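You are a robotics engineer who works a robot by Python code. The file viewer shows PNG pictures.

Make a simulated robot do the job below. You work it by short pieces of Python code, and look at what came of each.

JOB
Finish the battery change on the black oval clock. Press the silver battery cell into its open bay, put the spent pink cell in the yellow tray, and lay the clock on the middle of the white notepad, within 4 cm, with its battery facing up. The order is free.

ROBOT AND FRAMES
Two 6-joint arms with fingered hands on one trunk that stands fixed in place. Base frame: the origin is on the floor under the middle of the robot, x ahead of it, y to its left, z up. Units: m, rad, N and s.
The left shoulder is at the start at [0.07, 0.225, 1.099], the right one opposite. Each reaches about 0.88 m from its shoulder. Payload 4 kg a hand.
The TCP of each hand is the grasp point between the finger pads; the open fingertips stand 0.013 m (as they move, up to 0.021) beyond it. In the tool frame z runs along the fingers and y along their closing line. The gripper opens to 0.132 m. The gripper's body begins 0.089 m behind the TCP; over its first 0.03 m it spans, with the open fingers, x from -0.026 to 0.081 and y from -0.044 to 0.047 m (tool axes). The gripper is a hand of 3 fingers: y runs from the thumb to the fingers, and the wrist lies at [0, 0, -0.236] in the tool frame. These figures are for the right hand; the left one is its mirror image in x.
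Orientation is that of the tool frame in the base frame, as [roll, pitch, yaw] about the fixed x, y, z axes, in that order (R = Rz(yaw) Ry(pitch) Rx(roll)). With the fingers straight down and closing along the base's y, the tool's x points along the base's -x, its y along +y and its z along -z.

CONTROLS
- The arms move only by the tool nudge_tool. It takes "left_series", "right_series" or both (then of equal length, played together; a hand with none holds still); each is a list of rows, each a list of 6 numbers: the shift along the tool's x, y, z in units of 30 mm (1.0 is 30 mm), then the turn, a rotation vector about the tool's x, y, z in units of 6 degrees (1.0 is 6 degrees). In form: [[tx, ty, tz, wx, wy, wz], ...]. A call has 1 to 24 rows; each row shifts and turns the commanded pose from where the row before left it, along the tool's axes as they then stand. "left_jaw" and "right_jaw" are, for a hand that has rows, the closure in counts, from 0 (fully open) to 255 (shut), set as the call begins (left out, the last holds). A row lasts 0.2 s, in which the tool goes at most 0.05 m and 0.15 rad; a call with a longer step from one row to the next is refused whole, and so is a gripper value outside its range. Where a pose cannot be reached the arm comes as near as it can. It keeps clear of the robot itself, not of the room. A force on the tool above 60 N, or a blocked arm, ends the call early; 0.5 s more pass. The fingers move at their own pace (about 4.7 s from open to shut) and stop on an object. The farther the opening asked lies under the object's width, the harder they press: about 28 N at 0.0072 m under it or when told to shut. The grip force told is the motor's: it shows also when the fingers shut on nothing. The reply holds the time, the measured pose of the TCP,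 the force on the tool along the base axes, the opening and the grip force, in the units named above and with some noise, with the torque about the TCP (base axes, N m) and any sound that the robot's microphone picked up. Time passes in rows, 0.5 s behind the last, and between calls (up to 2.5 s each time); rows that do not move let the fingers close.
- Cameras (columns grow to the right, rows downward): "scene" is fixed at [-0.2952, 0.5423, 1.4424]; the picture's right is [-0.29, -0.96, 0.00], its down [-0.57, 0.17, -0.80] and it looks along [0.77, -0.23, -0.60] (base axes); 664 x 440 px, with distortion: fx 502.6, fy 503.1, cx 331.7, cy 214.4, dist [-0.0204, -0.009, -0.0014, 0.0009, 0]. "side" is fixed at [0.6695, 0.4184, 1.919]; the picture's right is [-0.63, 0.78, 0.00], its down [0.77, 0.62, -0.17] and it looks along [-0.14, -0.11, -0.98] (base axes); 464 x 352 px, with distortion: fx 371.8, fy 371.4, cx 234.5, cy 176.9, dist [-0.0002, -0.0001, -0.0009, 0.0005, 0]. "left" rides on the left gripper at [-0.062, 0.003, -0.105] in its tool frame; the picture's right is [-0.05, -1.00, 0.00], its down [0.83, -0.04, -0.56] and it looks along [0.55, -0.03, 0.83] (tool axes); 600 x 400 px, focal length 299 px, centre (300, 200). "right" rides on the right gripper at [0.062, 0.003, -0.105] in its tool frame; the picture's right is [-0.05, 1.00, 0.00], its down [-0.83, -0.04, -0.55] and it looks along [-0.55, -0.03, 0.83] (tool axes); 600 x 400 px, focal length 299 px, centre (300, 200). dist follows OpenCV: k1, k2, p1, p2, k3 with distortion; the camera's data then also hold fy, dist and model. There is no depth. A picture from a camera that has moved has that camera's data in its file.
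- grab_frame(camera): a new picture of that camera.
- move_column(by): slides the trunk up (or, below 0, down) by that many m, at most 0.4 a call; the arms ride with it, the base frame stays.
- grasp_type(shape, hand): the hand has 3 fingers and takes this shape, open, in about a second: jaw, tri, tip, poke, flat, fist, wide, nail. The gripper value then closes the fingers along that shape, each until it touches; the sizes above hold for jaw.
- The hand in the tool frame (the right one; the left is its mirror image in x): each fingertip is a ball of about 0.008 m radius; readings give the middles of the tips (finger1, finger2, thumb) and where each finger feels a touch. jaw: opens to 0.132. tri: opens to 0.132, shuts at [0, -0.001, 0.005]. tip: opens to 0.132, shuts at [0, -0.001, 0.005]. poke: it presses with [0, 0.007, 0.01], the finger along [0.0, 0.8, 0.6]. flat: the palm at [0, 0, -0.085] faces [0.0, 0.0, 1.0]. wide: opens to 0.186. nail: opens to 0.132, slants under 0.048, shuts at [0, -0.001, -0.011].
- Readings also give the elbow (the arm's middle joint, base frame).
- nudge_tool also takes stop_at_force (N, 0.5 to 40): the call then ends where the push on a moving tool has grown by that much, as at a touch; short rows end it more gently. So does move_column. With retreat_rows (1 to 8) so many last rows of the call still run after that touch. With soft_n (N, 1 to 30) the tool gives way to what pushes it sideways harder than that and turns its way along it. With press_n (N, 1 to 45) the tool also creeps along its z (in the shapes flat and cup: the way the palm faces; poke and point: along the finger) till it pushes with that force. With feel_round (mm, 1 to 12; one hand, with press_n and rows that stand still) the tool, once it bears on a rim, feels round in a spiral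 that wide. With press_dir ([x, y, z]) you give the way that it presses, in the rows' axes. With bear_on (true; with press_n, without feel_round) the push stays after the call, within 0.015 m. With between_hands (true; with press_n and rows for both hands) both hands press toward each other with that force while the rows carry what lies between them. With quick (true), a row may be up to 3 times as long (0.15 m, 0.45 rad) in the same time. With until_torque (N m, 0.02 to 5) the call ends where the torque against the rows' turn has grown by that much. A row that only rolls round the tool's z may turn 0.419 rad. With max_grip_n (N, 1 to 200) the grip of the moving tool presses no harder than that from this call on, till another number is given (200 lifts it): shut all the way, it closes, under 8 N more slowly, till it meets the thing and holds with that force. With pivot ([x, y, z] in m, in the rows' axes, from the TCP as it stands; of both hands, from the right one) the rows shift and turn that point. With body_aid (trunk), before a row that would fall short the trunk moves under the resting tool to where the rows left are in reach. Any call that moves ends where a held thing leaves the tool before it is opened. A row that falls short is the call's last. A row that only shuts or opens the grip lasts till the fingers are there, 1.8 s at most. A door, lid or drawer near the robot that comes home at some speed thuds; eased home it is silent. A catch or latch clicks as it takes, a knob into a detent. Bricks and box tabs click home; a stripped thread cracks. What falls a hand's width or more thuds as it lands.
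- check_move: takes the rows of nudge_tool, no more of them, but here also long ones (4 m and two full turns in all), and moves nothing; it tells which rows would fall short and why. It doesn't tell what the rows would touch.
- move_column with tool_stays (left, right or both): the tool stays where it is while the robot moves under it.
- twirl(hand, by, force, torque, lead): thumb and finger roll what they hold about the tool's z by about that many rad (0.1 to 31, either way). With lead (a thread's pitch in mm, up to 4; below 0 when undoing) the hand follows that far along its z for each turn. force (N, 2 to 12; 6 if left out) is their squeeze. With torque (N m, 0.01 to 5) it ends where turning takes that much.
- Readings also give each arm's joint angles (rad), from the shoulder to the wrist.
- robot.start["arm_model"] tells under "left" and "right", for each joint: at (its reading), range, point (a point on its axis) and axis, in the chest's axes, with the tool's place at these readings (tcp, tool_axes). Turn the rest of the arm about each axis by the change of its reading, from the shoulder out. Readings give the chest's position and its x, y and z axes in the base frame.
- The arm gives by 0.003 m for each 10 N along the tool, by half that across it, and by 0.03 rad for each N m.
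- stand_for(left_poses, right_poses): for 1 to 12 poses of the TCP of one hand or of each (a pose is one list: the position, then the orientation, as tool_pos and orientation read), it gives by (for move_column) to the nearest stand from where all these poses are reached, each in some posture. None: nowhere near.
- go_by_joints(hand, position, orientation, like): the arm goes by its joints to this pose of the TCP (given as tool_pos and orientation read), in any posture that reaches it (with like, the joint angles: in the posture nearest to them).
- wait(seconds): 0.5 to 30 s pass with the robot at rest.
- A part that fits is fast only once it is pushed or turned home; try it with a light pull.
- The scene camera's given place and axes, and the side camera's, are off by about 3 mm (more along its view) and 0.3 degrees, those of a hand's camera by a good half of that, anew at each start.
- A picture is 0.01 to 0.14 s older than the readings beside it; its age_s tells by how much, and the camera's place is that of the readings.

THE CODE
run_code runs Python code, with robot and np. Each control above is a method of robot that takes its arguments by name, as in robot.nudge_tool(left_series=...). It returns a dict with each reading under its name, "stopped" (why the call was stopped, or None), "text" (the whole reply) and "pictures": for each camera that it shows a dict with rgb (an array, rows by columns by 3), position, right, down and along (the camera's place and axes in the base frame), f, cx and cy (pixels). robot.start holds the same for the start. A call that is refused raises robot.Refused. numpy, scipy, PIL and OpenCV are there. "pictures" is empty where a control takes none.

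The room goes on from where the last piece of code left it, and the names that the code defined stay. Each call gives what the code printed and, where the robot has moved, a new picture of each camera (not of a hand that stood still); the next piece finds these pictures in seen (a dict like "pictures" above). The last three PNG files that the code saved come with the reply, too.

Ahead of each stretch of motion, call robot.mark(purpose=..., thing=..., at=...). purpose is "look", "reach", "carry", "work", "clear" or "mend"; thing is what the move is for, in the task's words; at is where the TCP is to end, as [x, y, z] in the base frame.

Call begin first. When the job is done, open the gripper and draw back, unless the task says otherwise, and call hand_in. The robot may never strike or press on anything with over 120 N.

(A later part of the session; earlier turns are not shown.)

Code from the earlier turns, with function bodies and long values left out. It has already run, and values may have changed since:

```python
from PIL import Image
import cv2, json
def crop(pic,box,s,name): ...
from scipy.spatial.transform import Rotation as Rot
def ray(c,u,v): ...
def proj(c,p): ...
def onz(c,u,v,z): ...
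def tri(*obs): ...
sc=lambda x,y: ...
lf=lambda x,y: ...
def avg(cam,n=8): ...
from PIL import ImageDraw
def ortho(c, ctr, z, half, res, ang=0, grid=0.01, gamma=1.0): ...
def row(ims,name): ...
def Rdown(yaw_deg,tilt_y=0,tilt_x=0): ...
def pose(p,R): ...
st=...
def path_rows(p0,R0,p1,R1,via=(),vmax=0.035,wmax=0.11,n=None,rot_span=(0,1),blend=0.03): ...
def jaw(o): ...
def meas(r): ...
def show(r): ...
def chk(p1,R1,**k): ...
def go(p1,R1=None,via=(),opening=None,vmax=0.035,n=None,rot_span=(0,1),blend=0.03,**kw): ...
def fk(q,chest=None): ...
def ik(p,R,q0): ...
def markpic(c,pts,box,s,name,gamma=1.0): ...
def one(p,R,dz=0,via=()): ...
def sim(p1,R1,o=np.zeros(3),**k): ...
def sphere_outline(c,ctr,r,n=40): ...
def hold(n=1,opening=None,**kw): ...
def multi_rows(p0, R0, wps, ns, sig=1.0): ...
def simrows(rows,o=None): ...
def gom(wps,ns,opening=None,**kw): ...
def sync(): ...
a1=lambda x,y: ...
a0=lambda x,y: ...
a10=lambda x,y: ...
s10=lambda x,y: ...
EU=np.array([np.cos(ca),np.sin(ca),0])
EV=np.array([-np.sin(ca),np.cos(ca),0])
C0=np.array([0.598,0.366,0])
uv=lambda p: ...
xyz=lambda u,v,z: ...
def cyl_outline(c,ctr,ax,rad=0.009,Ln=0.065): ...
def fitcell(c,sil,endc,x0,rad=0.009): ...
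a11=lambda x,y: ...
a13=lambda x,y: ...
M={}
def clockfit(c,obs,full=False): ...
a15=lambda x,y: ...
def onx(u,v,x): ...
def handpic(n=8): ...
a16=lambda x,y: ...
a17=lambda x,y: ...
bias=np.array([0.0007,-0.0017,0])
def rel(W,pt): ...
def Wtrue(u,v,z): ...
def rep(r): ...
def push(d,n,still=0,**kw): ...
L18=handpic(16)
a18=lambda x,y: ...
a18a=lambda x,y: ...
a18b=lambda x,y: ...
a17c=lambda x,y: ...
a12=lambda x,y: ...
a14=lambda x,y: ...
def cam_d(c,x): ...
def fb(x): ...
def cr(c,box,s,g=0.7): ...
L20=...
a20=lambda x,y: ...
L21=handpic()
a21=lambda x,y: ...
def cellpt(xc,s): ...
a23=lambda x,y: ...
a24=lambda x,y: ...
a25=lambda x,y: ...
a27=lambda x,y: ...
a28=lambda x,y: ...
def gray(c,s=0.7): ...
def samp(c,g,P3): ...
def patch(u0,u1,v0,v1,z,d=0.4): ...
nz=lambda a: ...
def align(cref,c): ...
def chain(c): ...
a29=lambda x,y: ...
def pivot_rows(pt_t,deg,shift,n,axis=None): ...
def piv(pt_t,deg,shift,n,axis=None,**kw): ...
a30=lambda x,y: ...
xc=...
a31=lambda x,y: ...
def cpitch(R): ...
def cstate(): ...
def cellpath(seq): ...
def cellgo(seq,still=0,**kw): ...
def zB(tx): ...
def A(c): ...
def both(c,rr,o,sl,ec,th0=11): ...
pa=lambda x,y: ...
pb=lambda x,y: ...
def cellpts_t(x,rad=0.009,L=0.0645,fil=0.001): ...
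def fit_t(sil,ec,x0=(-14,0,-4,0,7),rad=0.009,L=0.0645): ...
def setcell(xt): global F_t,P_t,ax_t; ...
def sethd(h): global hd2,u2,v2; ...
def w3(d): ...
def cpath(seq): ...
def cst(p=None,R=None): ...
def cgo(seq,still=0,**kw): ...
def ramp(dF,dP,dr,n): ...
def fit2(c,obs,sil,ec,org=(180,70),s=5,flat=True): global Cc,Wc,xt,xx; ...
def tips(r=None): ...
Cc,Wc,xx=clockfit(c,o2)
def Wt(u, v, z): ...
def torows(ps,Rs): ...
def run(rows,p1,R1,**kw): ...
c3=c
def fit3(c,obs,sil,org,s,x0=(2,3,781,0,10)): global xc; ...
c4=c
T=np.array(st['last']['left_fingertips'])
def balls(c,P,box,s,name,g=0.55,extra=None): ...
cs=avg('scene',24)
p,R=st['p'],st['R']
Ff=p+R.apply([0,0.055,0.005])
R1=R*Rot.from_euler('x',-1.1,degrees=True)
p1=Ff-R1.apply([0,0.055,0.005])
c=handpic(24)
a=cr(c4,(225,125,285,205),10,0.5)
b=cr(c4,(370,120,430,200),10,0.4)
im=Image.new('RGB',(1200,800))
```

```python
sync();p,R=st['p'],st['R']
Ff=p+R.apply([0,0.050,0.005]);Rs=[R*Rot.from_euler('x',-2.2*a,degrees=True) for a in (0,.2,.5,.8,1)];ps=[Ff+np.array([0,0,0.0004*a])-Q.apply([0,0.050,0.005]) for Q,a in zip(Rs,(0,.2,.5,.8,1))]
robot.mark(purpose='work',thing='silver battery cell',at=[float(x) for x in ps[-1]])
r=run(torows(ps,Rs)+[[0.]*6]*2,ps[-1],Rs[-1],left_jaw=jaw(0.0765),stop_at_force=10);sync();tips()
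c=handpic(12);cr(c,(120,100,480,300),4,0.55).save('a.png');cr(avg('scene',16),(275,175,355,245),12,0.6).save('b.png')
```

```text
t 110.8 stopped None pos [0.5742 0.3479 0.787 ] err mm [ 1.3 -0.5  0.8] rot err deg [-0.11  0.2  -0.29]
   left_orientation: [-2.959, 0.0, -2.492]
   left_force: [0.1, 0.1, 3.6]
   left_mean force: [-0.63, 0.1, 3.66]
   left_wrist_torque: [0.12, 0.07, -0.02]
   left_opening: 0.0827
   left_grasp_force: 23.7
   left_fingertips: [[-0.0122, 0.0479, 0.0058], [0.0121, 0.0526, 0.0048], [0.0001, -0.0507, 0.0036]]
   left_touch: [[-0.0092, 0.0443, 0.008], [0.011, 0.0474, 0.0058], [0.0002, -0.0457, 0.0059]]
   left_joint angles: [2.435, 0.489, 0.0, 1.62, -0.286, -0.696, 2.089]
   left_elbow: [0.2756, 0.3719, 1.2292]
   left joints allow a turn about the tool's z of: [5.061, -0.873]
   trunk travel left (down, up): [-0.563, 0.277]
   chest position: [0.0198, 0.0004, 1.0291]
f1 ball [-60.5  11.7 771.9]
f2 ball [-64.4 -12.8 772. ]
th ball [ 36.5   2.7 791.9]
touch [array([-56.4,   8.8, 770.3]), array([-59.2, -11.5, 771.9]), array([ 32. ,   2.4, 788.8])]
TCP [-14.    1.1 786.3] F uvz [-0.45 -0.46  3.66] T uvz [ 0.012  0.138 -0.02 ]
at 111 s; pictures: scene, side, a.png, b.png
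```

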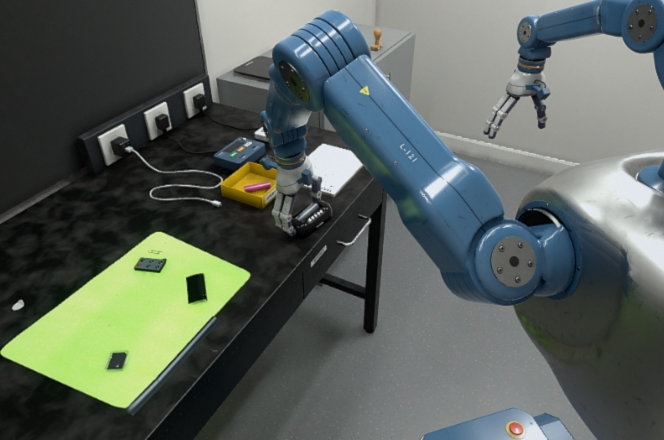

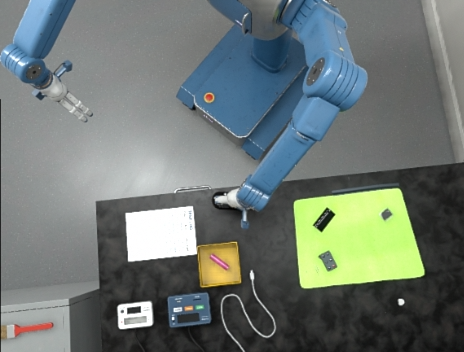

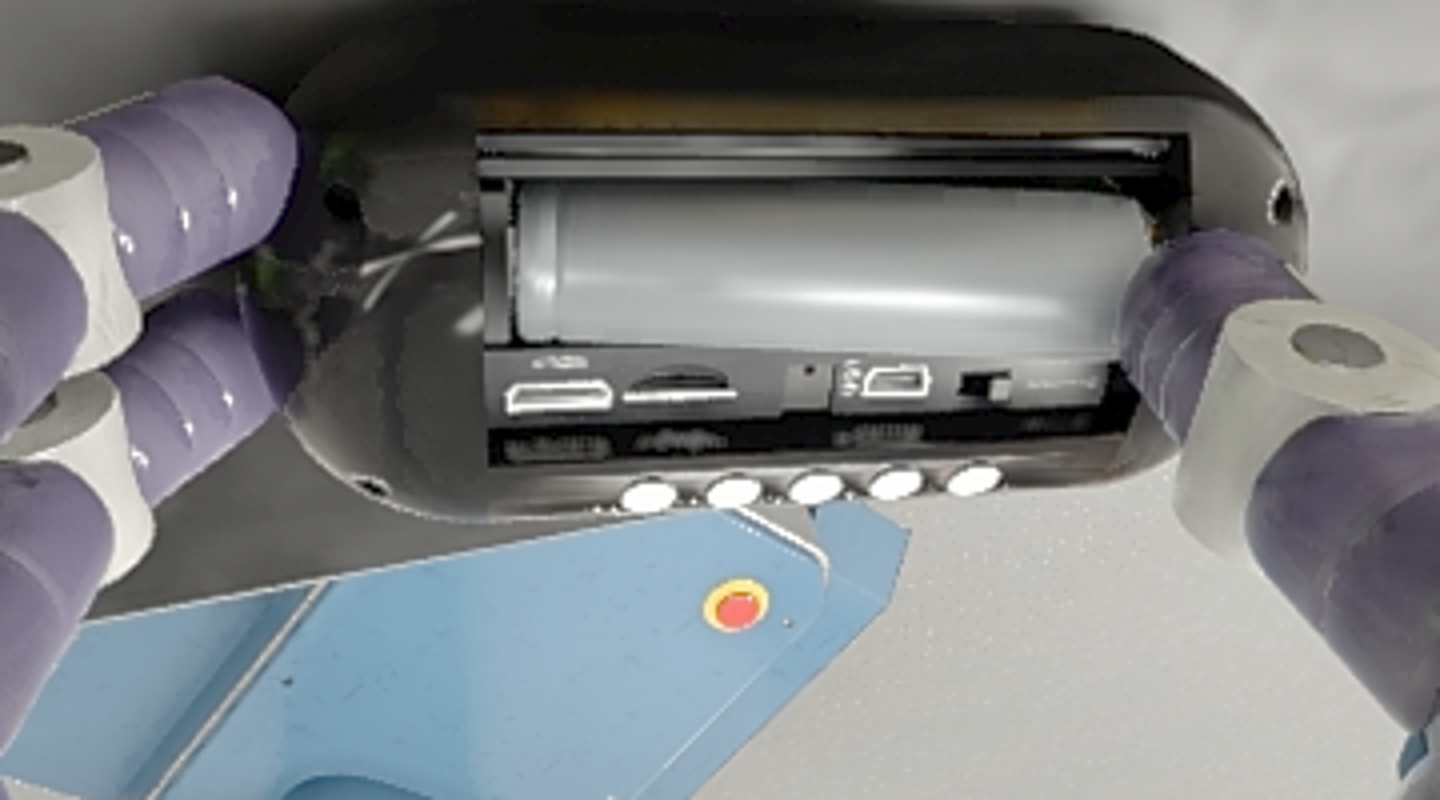

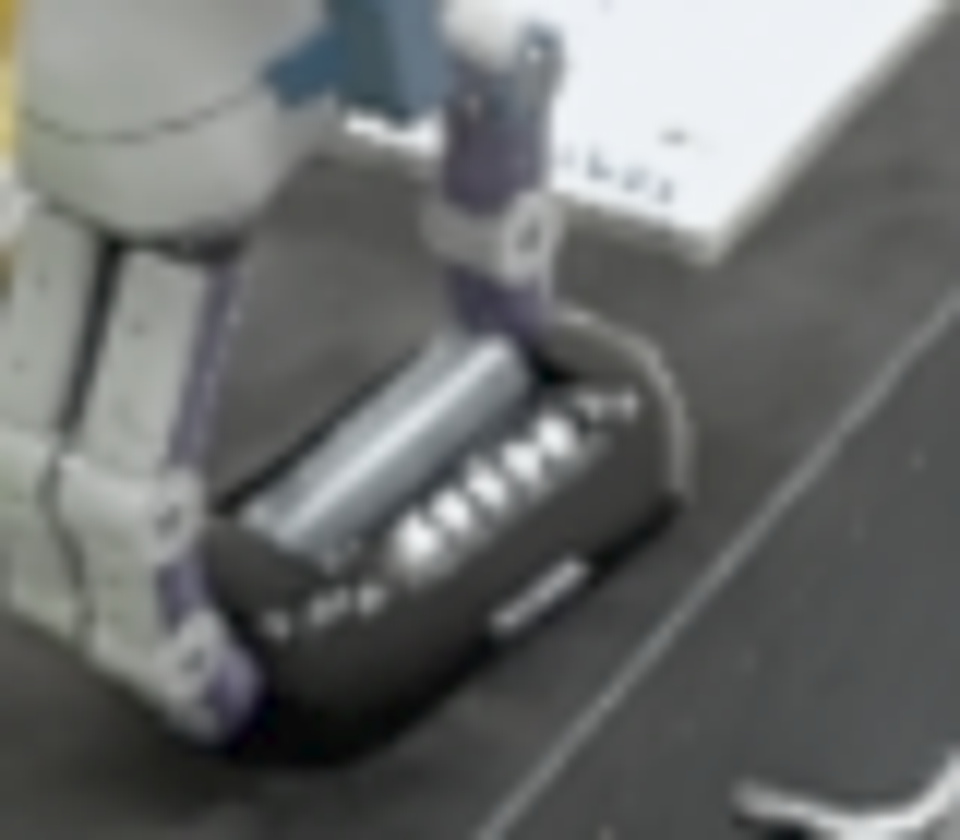

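```python
c6=c
o6=fit3(c,dict(b1=(973,480),b2=(896,483),b3=(816,488),b4=(733,492),b5=(649,496),corner=(489,467),farR=(373,486),farL=(341,202),scrL=(1283,204),usb=(897,380),usb2=(560,396)),
 [(519,260),(521,322),(720,344),(860,350),(1000,356),(1090,358),(1148,240),(1136,210),(1080,194),(950,186),(820,180)],(120,100),4)
im=Image.new('RGB',(1200,800))
for i,k in enumerate([L18,L20,L21,c3]): im.paste(cr(k,(0,0,600,400),1),((i%2)*600,(i//2)*400))
im.save('a.png')
sync();p,R=st['p'],st['R']
# reach study for the clock grasp and the pad
pad=np.array([0.790,0.225,0.776]);ck=Wc(0,-4.5,769)
for name,yaw0,ty,tx in [('across',0,-15,0),('across',0,-20,0),('across',0,-25,0),('across',0,-30,0),('across',0,-35,0),('across180',180,20,0),('across180',180,28,0),('length',90,-15,0),('length',90,-22,0),('length',90,-30,0)]:
    out=[]
    for dy in (-40,-25,0,10,25,40,55):
        Ra=Rdown(hd2+yaw0,ty,tx);Rb=Rdown(hd2+yaw0+dy,ty,tx)
        try:
            t=robot.check_move(left_series=torows([p,ck+[0,0,.05],ck,pad+[0,0,.04],pad],[R,Ra,Ra,Rb,Rb]))['text'];out.append((dy,'every row' in t))
        except robot.Refused as e: out.append((dy,str(e)[:30]))
    print(name,ty,out)
```

```text
clock du,dv,yaw,dz,roll,pitch [  4.1  -32.45 -17.2    1.56  -0.49   0.75] res 3.16
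clock du,dv,yaw,dz,roll,pitch [  4.2  -32.53 -16.84   1.4 ] res 2.92
{'b1': (np.float64(0.1), np.float64(0.1)), 'b2': (np.float64(-0.4), np.float64(0.3)), 'b3': (np.float64(-0.7), np.float64(0.0)), 'b4': (np.float64(-1.0), np.float64(-0.2)), 'b5': (np.float64(-2.0), np.float64(-0.5)), 'corner': (np.float64(-2.1), np.float64(-0.4)), 'farR': (np.float64(2.4), np.float64(1.5)), 'farL': (np.float64(2.9), np.float64(0.6)), 'scrL': (np.float64(1.8), np.float64(-1.2)), 'usb': (np.float64(0.2), np.float64(0.4)), 'usb2': (np.float64(-2.0), np.float64(-0.7))}
heading -54.8 centre [0.5792 0.3337 0.7694]
cell [ -0.15   2.7  777.43  -0.6    5.5   64.62] 0.52 plus [-32.3   3.  774.3] flat [ 32.    2.4 780.5]
across -15 [(-40, False), (-25, False), (0, False), (10, False), (25, False), (40, False), (55, False)]
across -20 [(-40, False), (-25, False), (0, False), (10, False), (25, False), (40, True), (55, True)]
across -25 [(-40, False), (-25, False), (0, False), (10, False), (25, True), (40, True), (55, True)]
across -30 [(-40, False), (-25, False), (0, False), (10, True), (25, True), (40, True), (55, True)]
across -35 [(-40, False), (-25, False), (0, False), (10, True), (25, True), (40, True), (55, True)]
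across180 20 [(-40, False), (-25, False), (0, False), (10, False), (25, False), (40, False), (55, False)]
across180 28 [(-40, False), (-25, False), (0, False), (10, False), (25, False), (40, False), (55, False)]
length -15 [(-40, False), (-25, False), (0, False), (10, False), (25, False), (40, False), (55, False)]
length -22 [(-40, True), (-25, True), (0, False), (10, False), (25, False), (40, False), (55, False)]
length -30 [(-40, False), (-25, False), (0, False), (10, False), (25, False), (40, False), (55, False)]
at 111 s; pictures: scene, side, a.png
```

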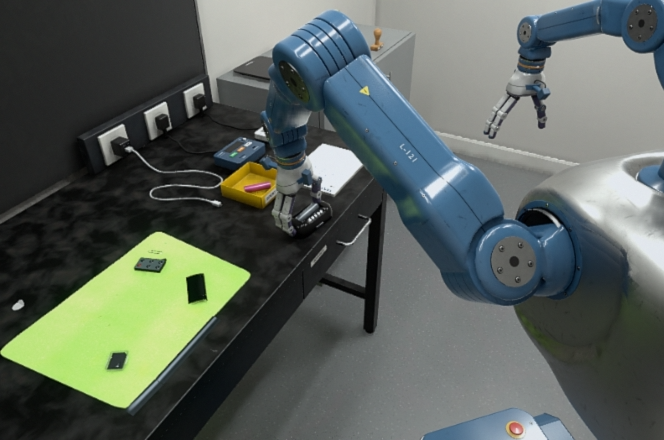

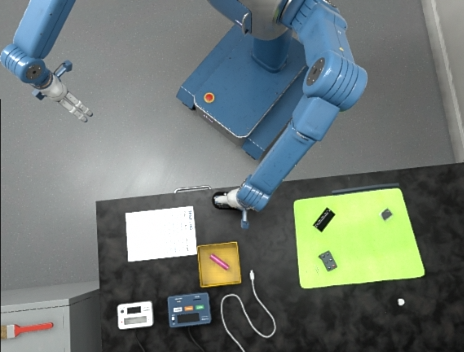

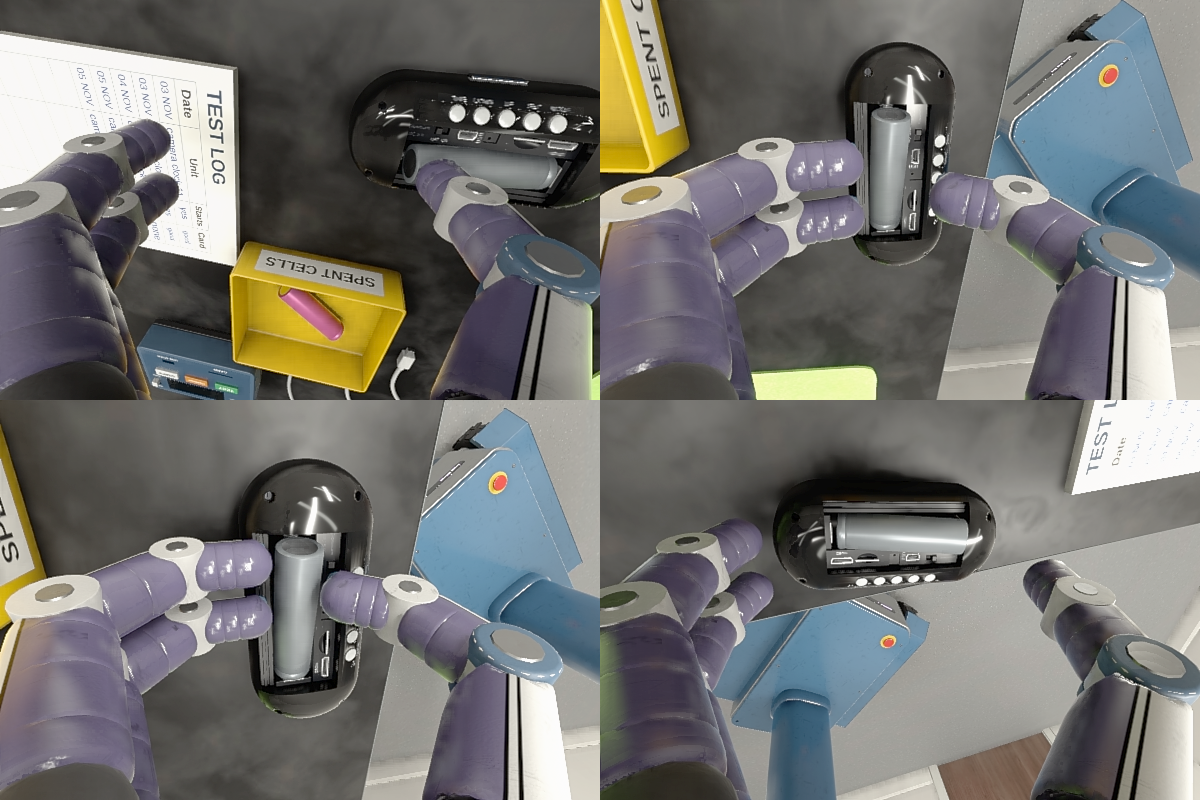

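```python
Wf=Wc;sync();p0,R0=st['p'],st['R']
Rpr=Rdown(hd2+90,0,-12.5);tt=np.array([0,-0.059,0.004])
T0=p0+R0.apply(tt);T1=Wt(9,2.9,801.5)
rv=(R0.inv()*Rpr).as_rotvec()
sh=[0,0,0,0.0,0.06,0.2,0.42,0.66,0.86,0.97,1];sz=[0,0,0.08,0.35,0.75,1.05,1.2,1.2,1.12,1.04,1];sr=[0,0,0,0.04,0.14,0.3,0.5,0.7,0.87,0.97,1]
Rs=[R0*Rot.from_rotvec(rv*a) for a in sr];ps=[T0+(T1-T0)*[a,a,b]-Q.apply(tt) for a,b,Q in zip(sh,sz,Rs)]
for q,Q in zip(ps,Rs): print(rel(Wc,q+Q.apply(tt-bias)),rel(Wc,q+Q.apply(np.array([0,.058,.005])-bias)))
rows=torows(ps,Rs);t=robot.check_move(left_series=rows)['text'];assert 'every row' in t
robot.mark(purpose='reach',thing='silver battery cell',at=[float(x) for x in ps[-1]])
r=run(rows,ps[-1],Rs[-1],left_jaw=jaw(0.10));sync();tips()
c=handpic(16);cr(c,(270,80,570,280),4,0.55).save('a.png');cr(avg('scene',16),(275,175,355,245),12,0.6).save('b.png')
```

```text
[ 43.5   2.3 792.1] [-71.3  -1.8 769.8]
[ 43.5   2.3 792.1] [-71.3  -1.8 769.8]
[ 43.5   2.3 792.7] [-71.3  -1.8 770.5]
[ 43.5   2.3 794.8] [-71.6  -1.6 774.4]
[ 41.5   2.4 798. ] [-74.4  -1.2 782.2]
[ 36.6   2.5 800.4] [-80.1  -0.5 792.1]
[ 29.    2.6 801.7] [-88.    0.5 802.8]
[ 20.7   2.7 801.8] [-95.8   1.5 812.3]
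[ 13.9   2.9 801.3] [-101.7    2.3  819.7]
[ 10.1   2.9 800.8] [-104.7    2.8  823.7]
[  9.    3.  800.5] [-105.4    3.   824.8]
t 113.8 stopped None pos [0.5561 0.3769 0.8172] err mm [-1.5  0.8 -1. ] rot err deg [-0.39  0.    0.23]
   left_orientation: [2.929, -0.004, -2.524]
   left_force: [-0.4, 0.4, -0.3]
   left_wrist_torque: [0.01, -0.03, -0.02]
   left_opening: 0.1001
   left_grasp_force: 0.1
   left_fingertips: [[-0.0122, 0.057, 0.0051], [0.0125, 0.0576, 0.0047], [-0.0001, -0.0591, 0.0041]]
   left_joint angles: [2.395, 0.3, 0.0, 1.497, -0.489, -1.007, 2.283]
   left_elbow: [0.3017, 0.3206, 1.236]
   left joints allow a turn about the tool's z of: [5.236, -0.698]
   trunk travel left (down, up): [-0.563, 0.277]
   chest position: [0.0201, 0.0009, 1.0291]
f1 ball [-106.1   14.2  823.1]
f2 ball [-106.5  -10.5  823.8]
th ball [  7.6   2.4 799.7]
touch []
TCP [-49.3   2.2 816.2] F uvz [-0.56 -0.1  -0.3 ] T uvz [ 0.03  -0.009 -0.02 ]
at 114 s; pictures: scene, left, side, a.png, b.png
```

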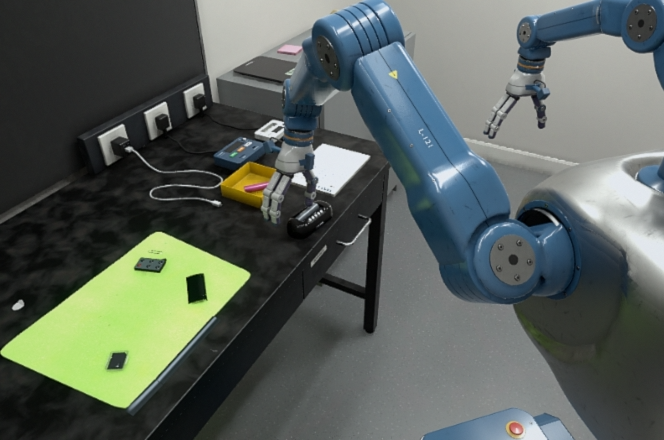

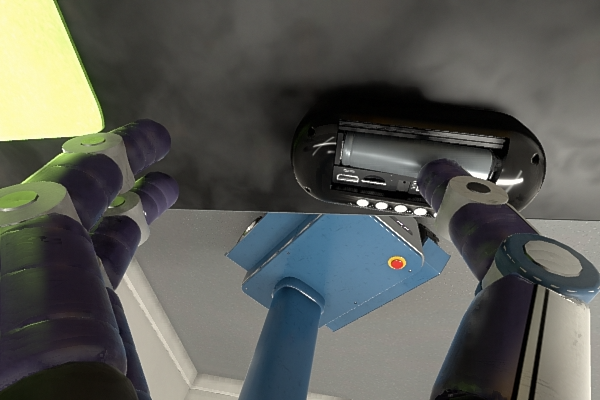

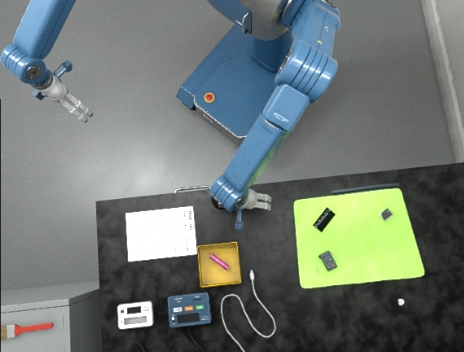

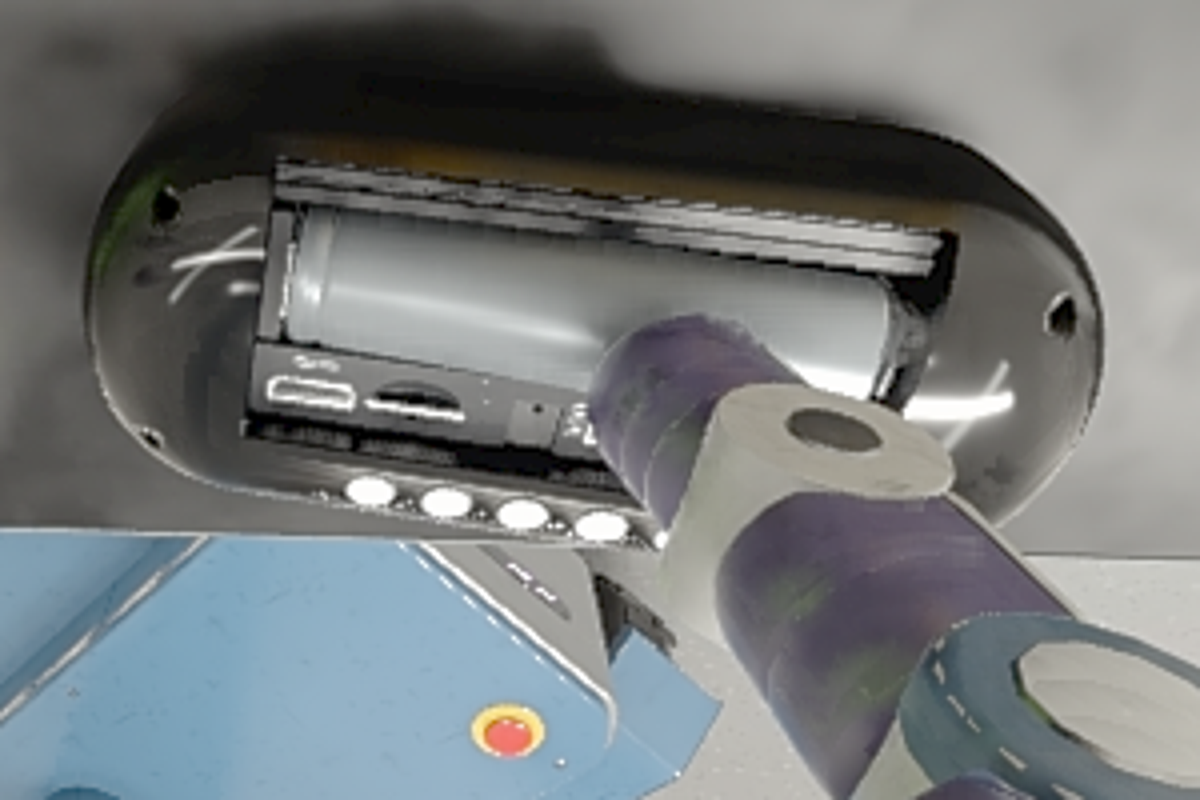

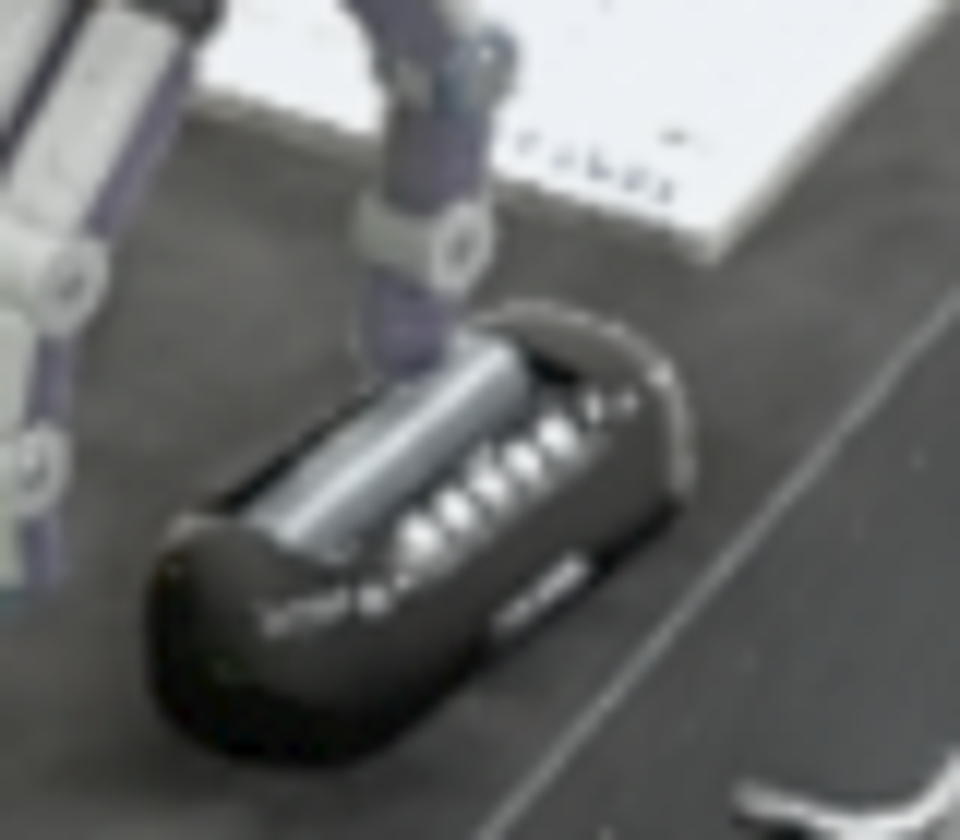

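```python
c7=c
o7=fit3(c,dict(b2=(602,526),b3=(523,514),b4=(447,503),b5=(371,491),corner=(243,436),farR=(150,438),farL=(166,206),scrL=(1062,314),usb2=(311,392)),
 [(295,265),(290,320),(400,356),(500,374),(580,387),(888,310),(884,360),(870,392),(860,279),(780,266)],(270,80),4)
tips();p,R=meas(st['last']);T=np.array(st['last']['left_fingertips'])
cs=avg('scene',24)
balls(cs,p+R.apply(T-bias),(275,175,355,245),12,'b.png',extra=[Wc(*M[k]) for k in ('b1','b2','b3','b4','b5')]+[Wc(*(cellpt(xc,32)+9*np.array([-0.1*np.cos(t),np.sin(t),np.cos(t)]))) for t in np.linspace(-2,2,15)])
```

```text
clock du,dv,yaw,dz,roll,pitch [  3.76 -33.04 -17.25   2.08   0.1    1.58] res 2.51
clock du,dv,yaw,dz,roll,pitch [  3.88 -33.41 -16.52   1.56] res 2.37
{'b2': (np.float64(-0.7), np.float64(-0.0)), 'b3': (np.float64(-0.6), np.float64(0.0)), 'b4': (np.float64(-1.0), np.float64(-0.4)), 'b5': (np.float64(-1.3), np.float64(-0.7)), 'corner': (np.float64(-1.4), np.float64(-0.0)), 'farR': (np.float64(2.4), np.float64(1.5)), 'farL': (np.float64(2.1), np.float64(0.5)), 'scrL': (np.float64(1.3), np.float64(-0.5)), 'usb2': (np.float64(-1.1), np.float64(-0.4))}
heading -54.5 centre [0.5784 0.3332 0.7696]
cell [ -0.07   3.09 776.85  -0.05   6.28  64.75] 0.55 plus [-32.2   3.1 773.3] flat [ 32.1   3.1 780.4]
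f1 ball [-105.9   15.7  823. ]
f2 ball [-106.5   -9.   823.6]
th ball [  7.7   3.3 799.5]
touch []
TCP [-49.2   3.4 816. ] F uvz [-0.56 -0.09 -0.3 ] T uvz [ 0.03  -0.009 -0.02 ]
at 114 s; pictures: b.png
```

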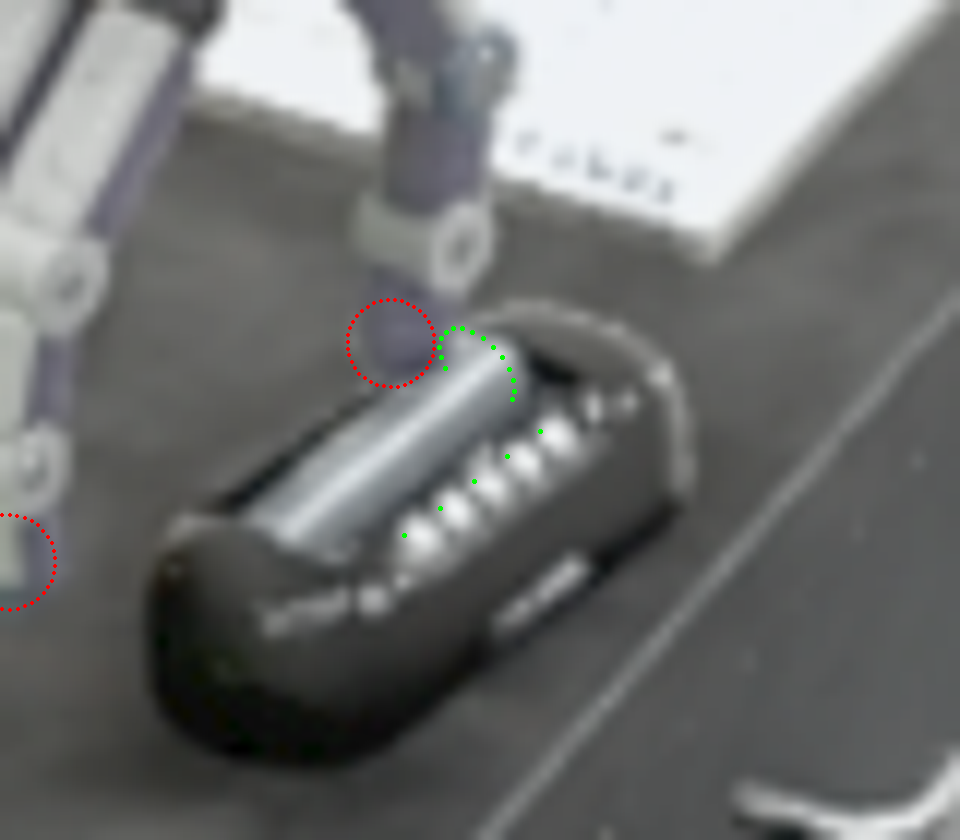

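```python
sync();p1=st['p']+w3([0.5,-0.5,-18])
robot.mark(purpose='work',thing='silver battery cell',at=[float(x) for x in p1])
r=go(p1,n=9,stop_at_force=22,max_grip_n=200);sync();tips()
c=handpic(16);cr(c,(270,80,570,280),4,0.55).save('a.png');cr(avg('scene',16),(275,175,355,245),12,0.6).save('b.png')
```

```text
t 115.9 stopped None pos [0.5577 0.3751 0.8061] err mm [ 1.7 -1.1  6.9] rot err deg [-0.8  -1.34 -0.  ]
   left_orientation: [2.954, 0.007, -2.524]
   left_force: [-0.6, 0.6, 14.6]
   left_wrist_torque: [-0.75, -0.47, -0.02]
   left_opening: 0.1
   left_grasp_force: 0.1
   left_fingertips: [[-0.0122, 0.057, 0.0051], [0.0125, 0.0576, 0.0047], [0.0006, -0.0581, 0.0036]]
   left_touch: [-, -, [0.0012, -0.0638, 0.0135]]
   left_joint angles: [2.377, 0.309, 0.0, 1.506, -0.485, -0.962, 2.283]
   left_elbow: [0.3045, 0.3211, 1.2319]
   left joints allow a turn about the tool's z of: [5.236, -0.698]
   trunk travel left (down, up): [-0.563, 0.277]
   chest position: [0.0186, 0.0003, 1.0285]
   heard: snap
f1 ball [-103.7   15.9  810.6]
f2 ball [-104.3   -8.8  810.9]
th ball [  9.6   3.1 790.5]
touch [array([ 13.4,   2.5, 779.7])]
TCP [-46.8   3.7 804.9] F uvz [-0.84 -0.14 14.6 ] T uvz [-0.053 -0.884 -0.02 ]
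at 116 s; pictures: scene, left, side, a.png, b.png
```

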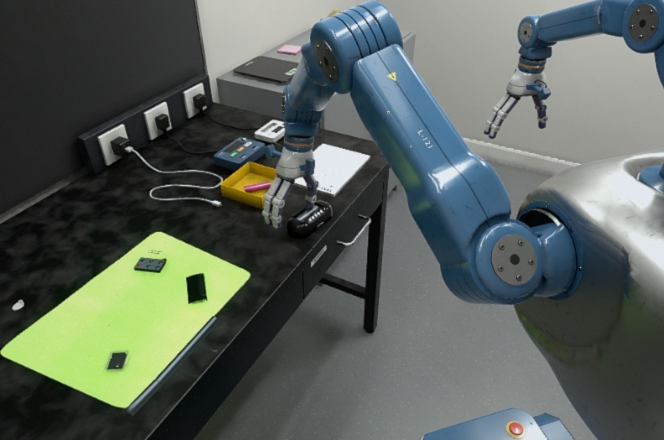

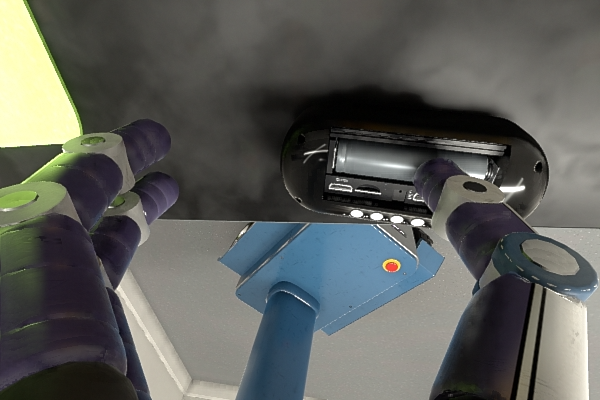

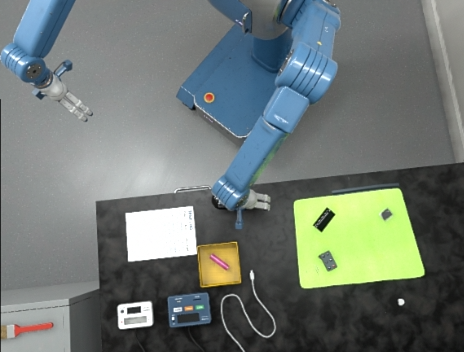

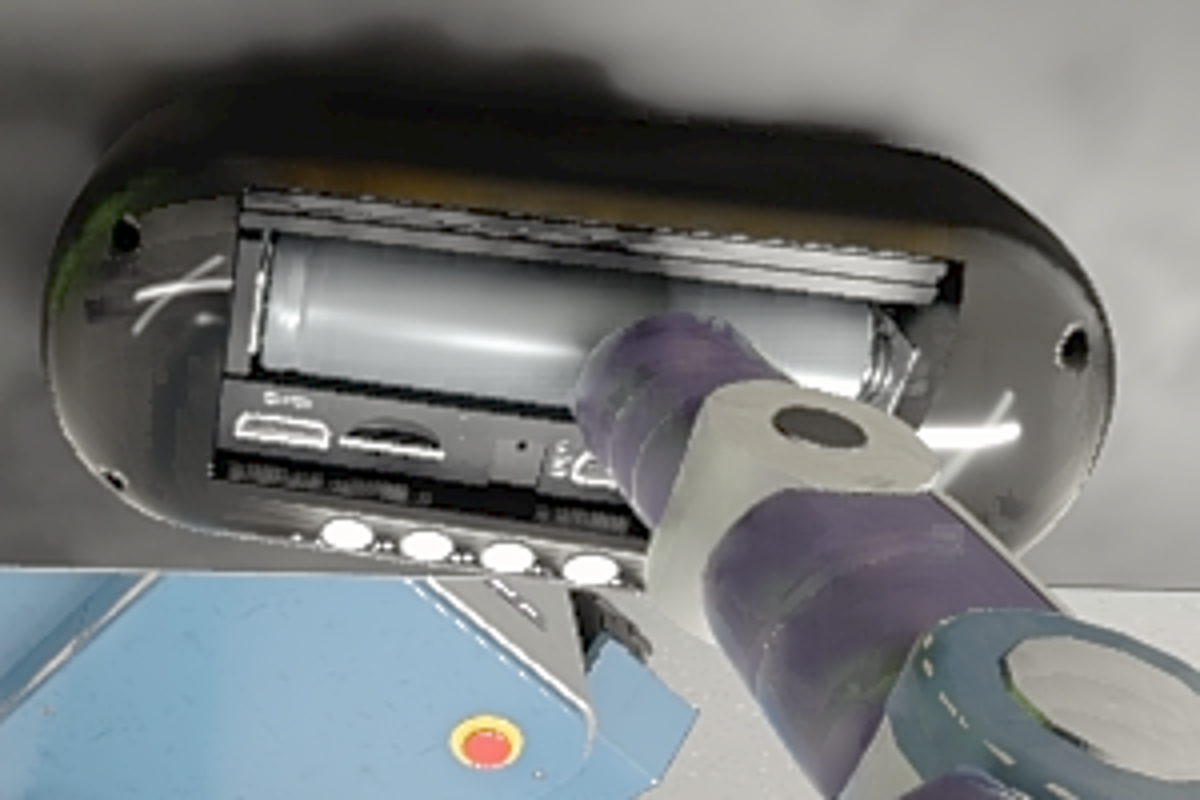

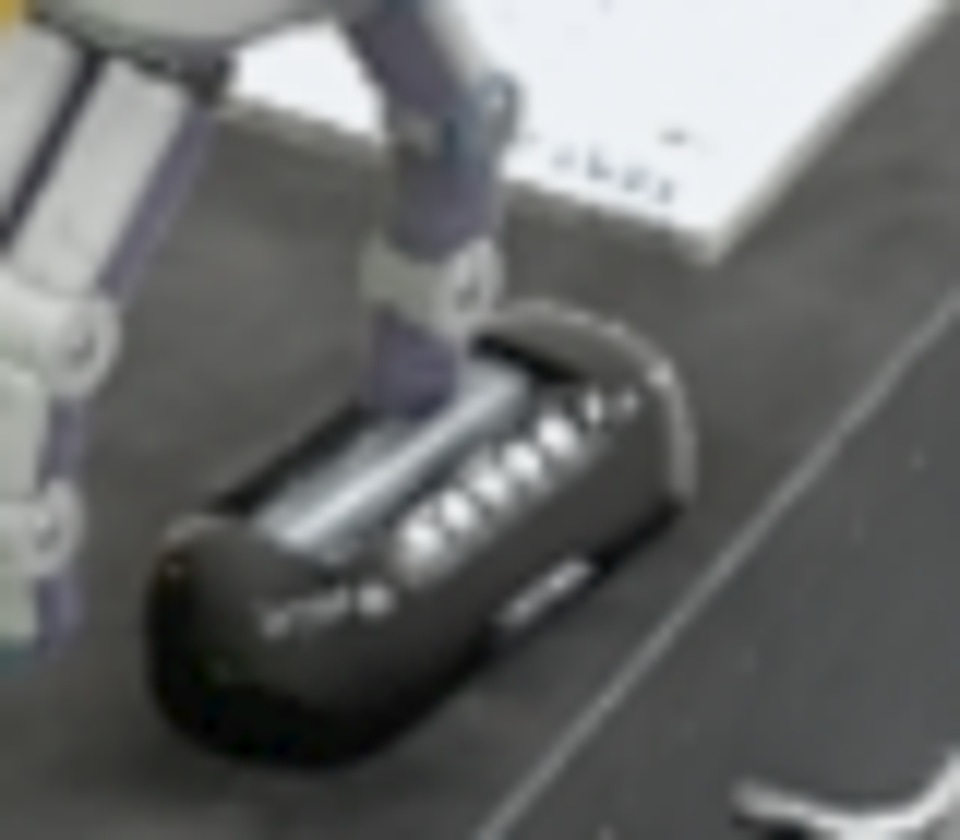

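```python
c8=c
o8=fit3(c,dict(b2=(591,569),b3=(508,558),b4=(427,546),b5=(347,534),corner=(208,477),farR=(113,481),farL=(124,236),scrL=(1072,346),usb2=(282,430)),
 [(268,295),(263,345),(320,378),(400,387),(500,398),(560,405),(869,335),(864,380)],(270,80),4,x0=(0,3,772,0,0))
tips();print(r.keys())
```

```text
clock du,dv,yaw,dz,roll,pitch [  4.29 -32.35 -17.29   2.48   0.05   1.55] res 2.81
clock du,dv,yaw,dz,roll,pitch [  4.4  -32.73 -16.54   1.97] res 2.42
{'b2': (np.float64(-0.9), np.float64(0.1)), 'b3': (np.float64(-0.9), np.float64(-0.2)), 'b4': (np.float64(-1.1), np.float64(-0.3)), 'b5': (np.float64(-1.5), np.float64(-0.7)), 'corner': (np.float64(-0.9), np.float64(0.2)), 'farR': (np.float64(2.2), np.float64(1.4)), 'farL': (np.float64(2.4), np.float64(0.6)), 'scrL': (np.float64(1.6), np.float64(-0.7)), 'usb2': (np.float64(-1.3), np.float64(-0.4))}
heading -54.5 centre [0.5792 0.3334 0.77  ]
cell [ -0.39   3.23 772.68   0.25  -1.47  64.68] 0.47 plus [-32.7   3.1 773.5] flat [ 31.9   3.4 771.9]
f1 ball [-104.    15.1  810.2]
f2 ball [-104.6   -9.6  810.5]
th ball [  9.3   2.3 790.1]
touch [array([ 13.1,   1.7, 779.3])]
TCP [-47.1   2.8 804.5] F uvz [-0.84 -0.14 14.6 ] T uvz [-0.052 -0.884 -0.02 ]
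dict_keys(['stopped', 'text', 't', 'left_tool_pos', 'left_orientation', 'left_force', 'left_wrist_torque', 'left_opening', 'left_grasp_force', 'left_shape', 'left_fingertips', 'left_touch', 'left_joint angles', 'left_elbow', 'right_tool_pos', 'right_orientation', 'right_force', 'right_wrist_torque', 'right_opening', 'right_grasp_force', 'right_shape', 'right_fingertips', 'right_joint angles', 'right_elbow', "left joints allow a turn about the tool's z of", 'trunk travel left (down, up)', 'chest position', 'chest axes', 'heard', 'pictures'])
at 116 s; pictures: none, as the robot has not moved
```

```python
c=handpic(30)
cr(c,(320,120,440,200),10,0.6).save('a.png')
from scipy.ndimage import map_coordinates
def rect(Cc,img,z=777.5,s=14,ur=(-42,42),vr=(-26,24)):
    U,V=np.meshgrid(np.arange(ur[0],ur[1],1/s),np.arange(vr[1],vr[0],-1/s))
    P=C0+np.outer(U.ravel(),EU)/1000+np.outer(V.ravel(),EV)/1000+[0,0,z/1000];q=proj(Cc,P)
    return np.stack([map_coordinates(img[...,k].astype(float),[q[:,1],q[:,0]],order=3).reshape(U.shape) for k in range(3)],-1).clip(0,255)
I=rect(Cc,c['rgb']);Image.fromarray((255*(I/255)**.6).astype(np.uint8)).save('b.png')
g=I.mean(2)
for u in (-30,-26,-22,-18,-14,-10,-6,-2,2):
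    col=g[:,int((u+42)*14)-14:int((u+42)*14)+14].mean(1);a,b=int((24+2)*14),int((24+8.5)*14);seg=col[a:b];i=seg.argmin()
    lo=(seg[:i]<(seg[0:8].mean()+seg[i])/2).argmax();hi=i+(seg[i:]>(seg[-8:].mean()+seg[i])/2).argmax()
    print(u,round(24-(a+lo)/14,2),round(24-(a+hi)/14,2),round(seg[i]))
```

```text
-30 -4.57 -7.36 1
-26 -4.64 -7.0 1
-22 -4.57 -6.79 0
-18 -4.64 -6.79 1
-14 -4.64 -6.71 2
-10 -4.57 -6.71 3
-6 -4.57 -6.64 2
-2 -4.5 -6.64 2
2 -4.57 -6.64 2
at 116 s; pictures: a.png, b.png
```

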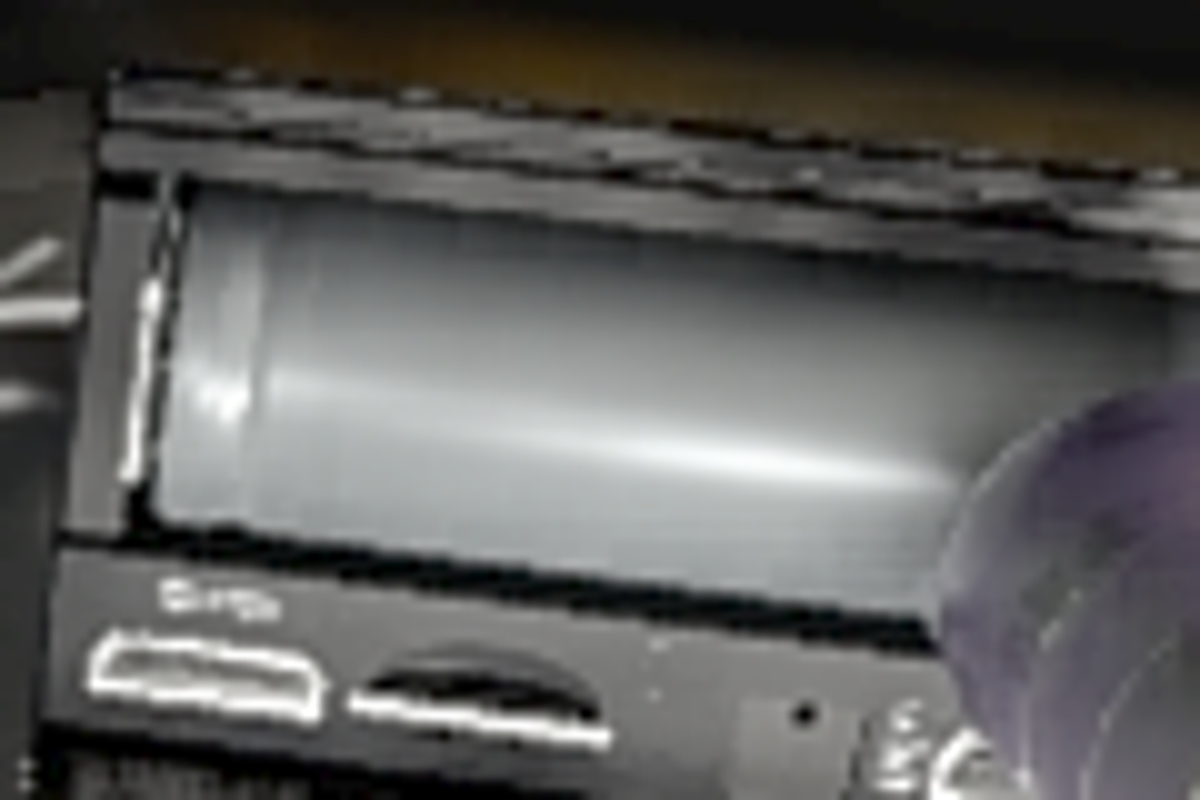

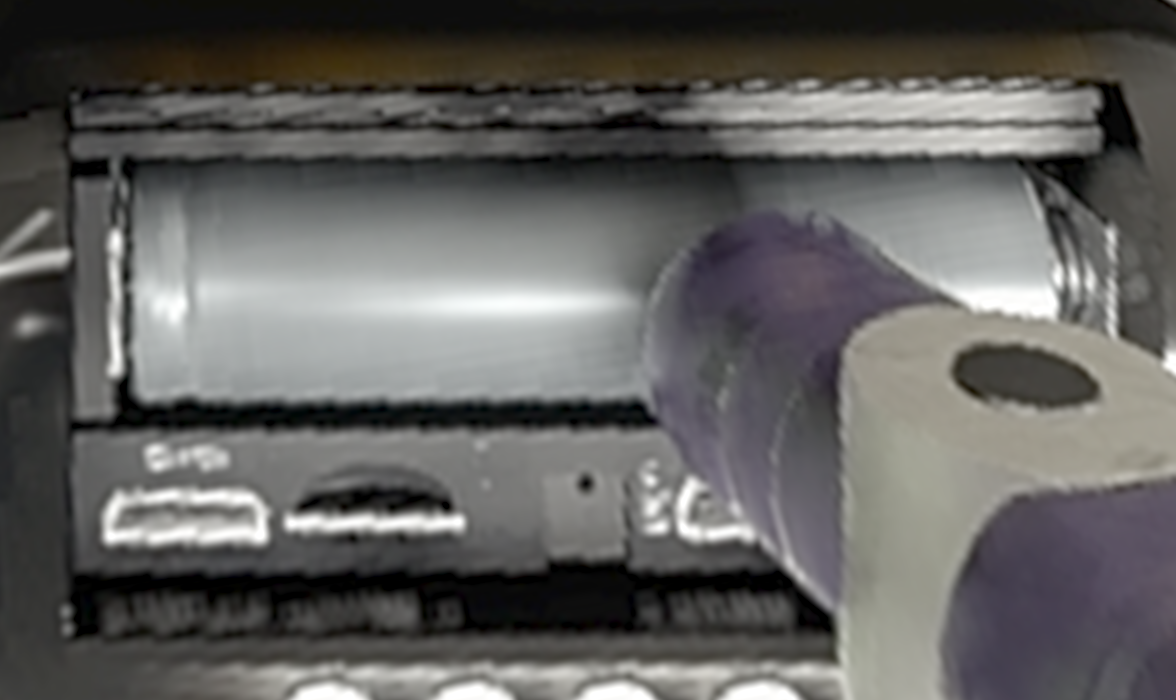

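```python
cd=avg('side',16)
g=cd['rgb'].astype(int);m=((g.min(2)>190)).astype(np.uint8);m[:195]=0;m[270:]=0;m[:,:115]=0;m[:,202:]=0
m=cv2.morphologyEx(m,cv2.MORPH_CLOSE,np.ones((5,5),np.uint8))
ct=max(cv2.findContours(m,cv2.RETR_EXTERNAL,cv2.CHAIN_APPROX_NONE)[0],key=cv2.contourArea)
q=cv2.approxPolyDP(cv2.convexHull(ct),4,True)[:,0];PC=np.array([onz(cd,u,v,0.758) for u,v in q]);print(q.tolist(),PC,PC.mean(0))
markpic(cd,np.vstack([PC,PC.mean(0)]),(100,160,300,300),5,'a.png')
sync();p,R=st['p'],st['R']
tip=np.array([0,0,0.0045])
for ty in (-18,-20,-22,-24,-26):
    out=[]
    for dy in (-45,-35,-25,-15):
        Ra=Rdown(-55+90,ty,0);Rb=Rdown(-55+90+dy,ty,0)
        G=Wc(1.2,-5,768.2)+R.apply(bias);ck=G-Ra.apply(tip);pd=np.array([0.790,0.225,G[2]+0.004])-Rb.apply(tip)
        t=robot.check_move(left_series=torows([p,ck+[0,0,.04],ck,ck+[0,0,.04],pd+[0,0,.035],pd,pd+[-.03,0,.08]],[R,Ra,Ra,Ra,Rb,Rb,Rb]))['text'];out.append((dy,'every row' in t or t[:70]))
    print(ty,out)
```

```text
[[192, 206], [196, 253], [128, 260], [126, 213]] [[0.6649 0.2438 0.758 ]
 [0.7678 0.3463 0.758 ]
 [0.9144 0.1982 0.758 ]
 [0.8111 0.0978 0.758 ]] [0.7896 0.2215 0.758 ]
-18 [(-45, 'left hand would fall short: row 4, 5 (row 4: the arm is stretched; sho'), (-35, 'left hand would fall short: row 4, 5 (row 4: the arm is stretched; sho'), (-25, 'left hand would fall short: row 4, 5 (row 4: the arm is stretched; sho'), (-15, 'left hand would fall short: row 4, 5 (row 4: the arm is stretched; sho')]
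-20 [(-45, True), (-35, True), (-25, True), (-15, 'left hand would fall short: row 4, 5 (row 4: the arm is stretched; sho')]
-22 [(-45, True), (-35, True), (-25, True), (-15, True)]
-24 [(-45, True), (-35, True), (-25, True), (-15, True)]
-26 [(-45, 'left hand would fall short: row 2 (row 2: joint 6 at its end (1 is at '), (-35, 'left hand would fall short: row 2 (row 2: joint 6 at its end (1 is at '), (-25, 'left hand would fall short: row 2 (row 2: joint 6 at its end (1 is at '), (-15, 'left hand would fall short: row 2 (row 2: joint 6 at its end (1 is at ')]
at 116 s; pictures: scene, side, a.png
```

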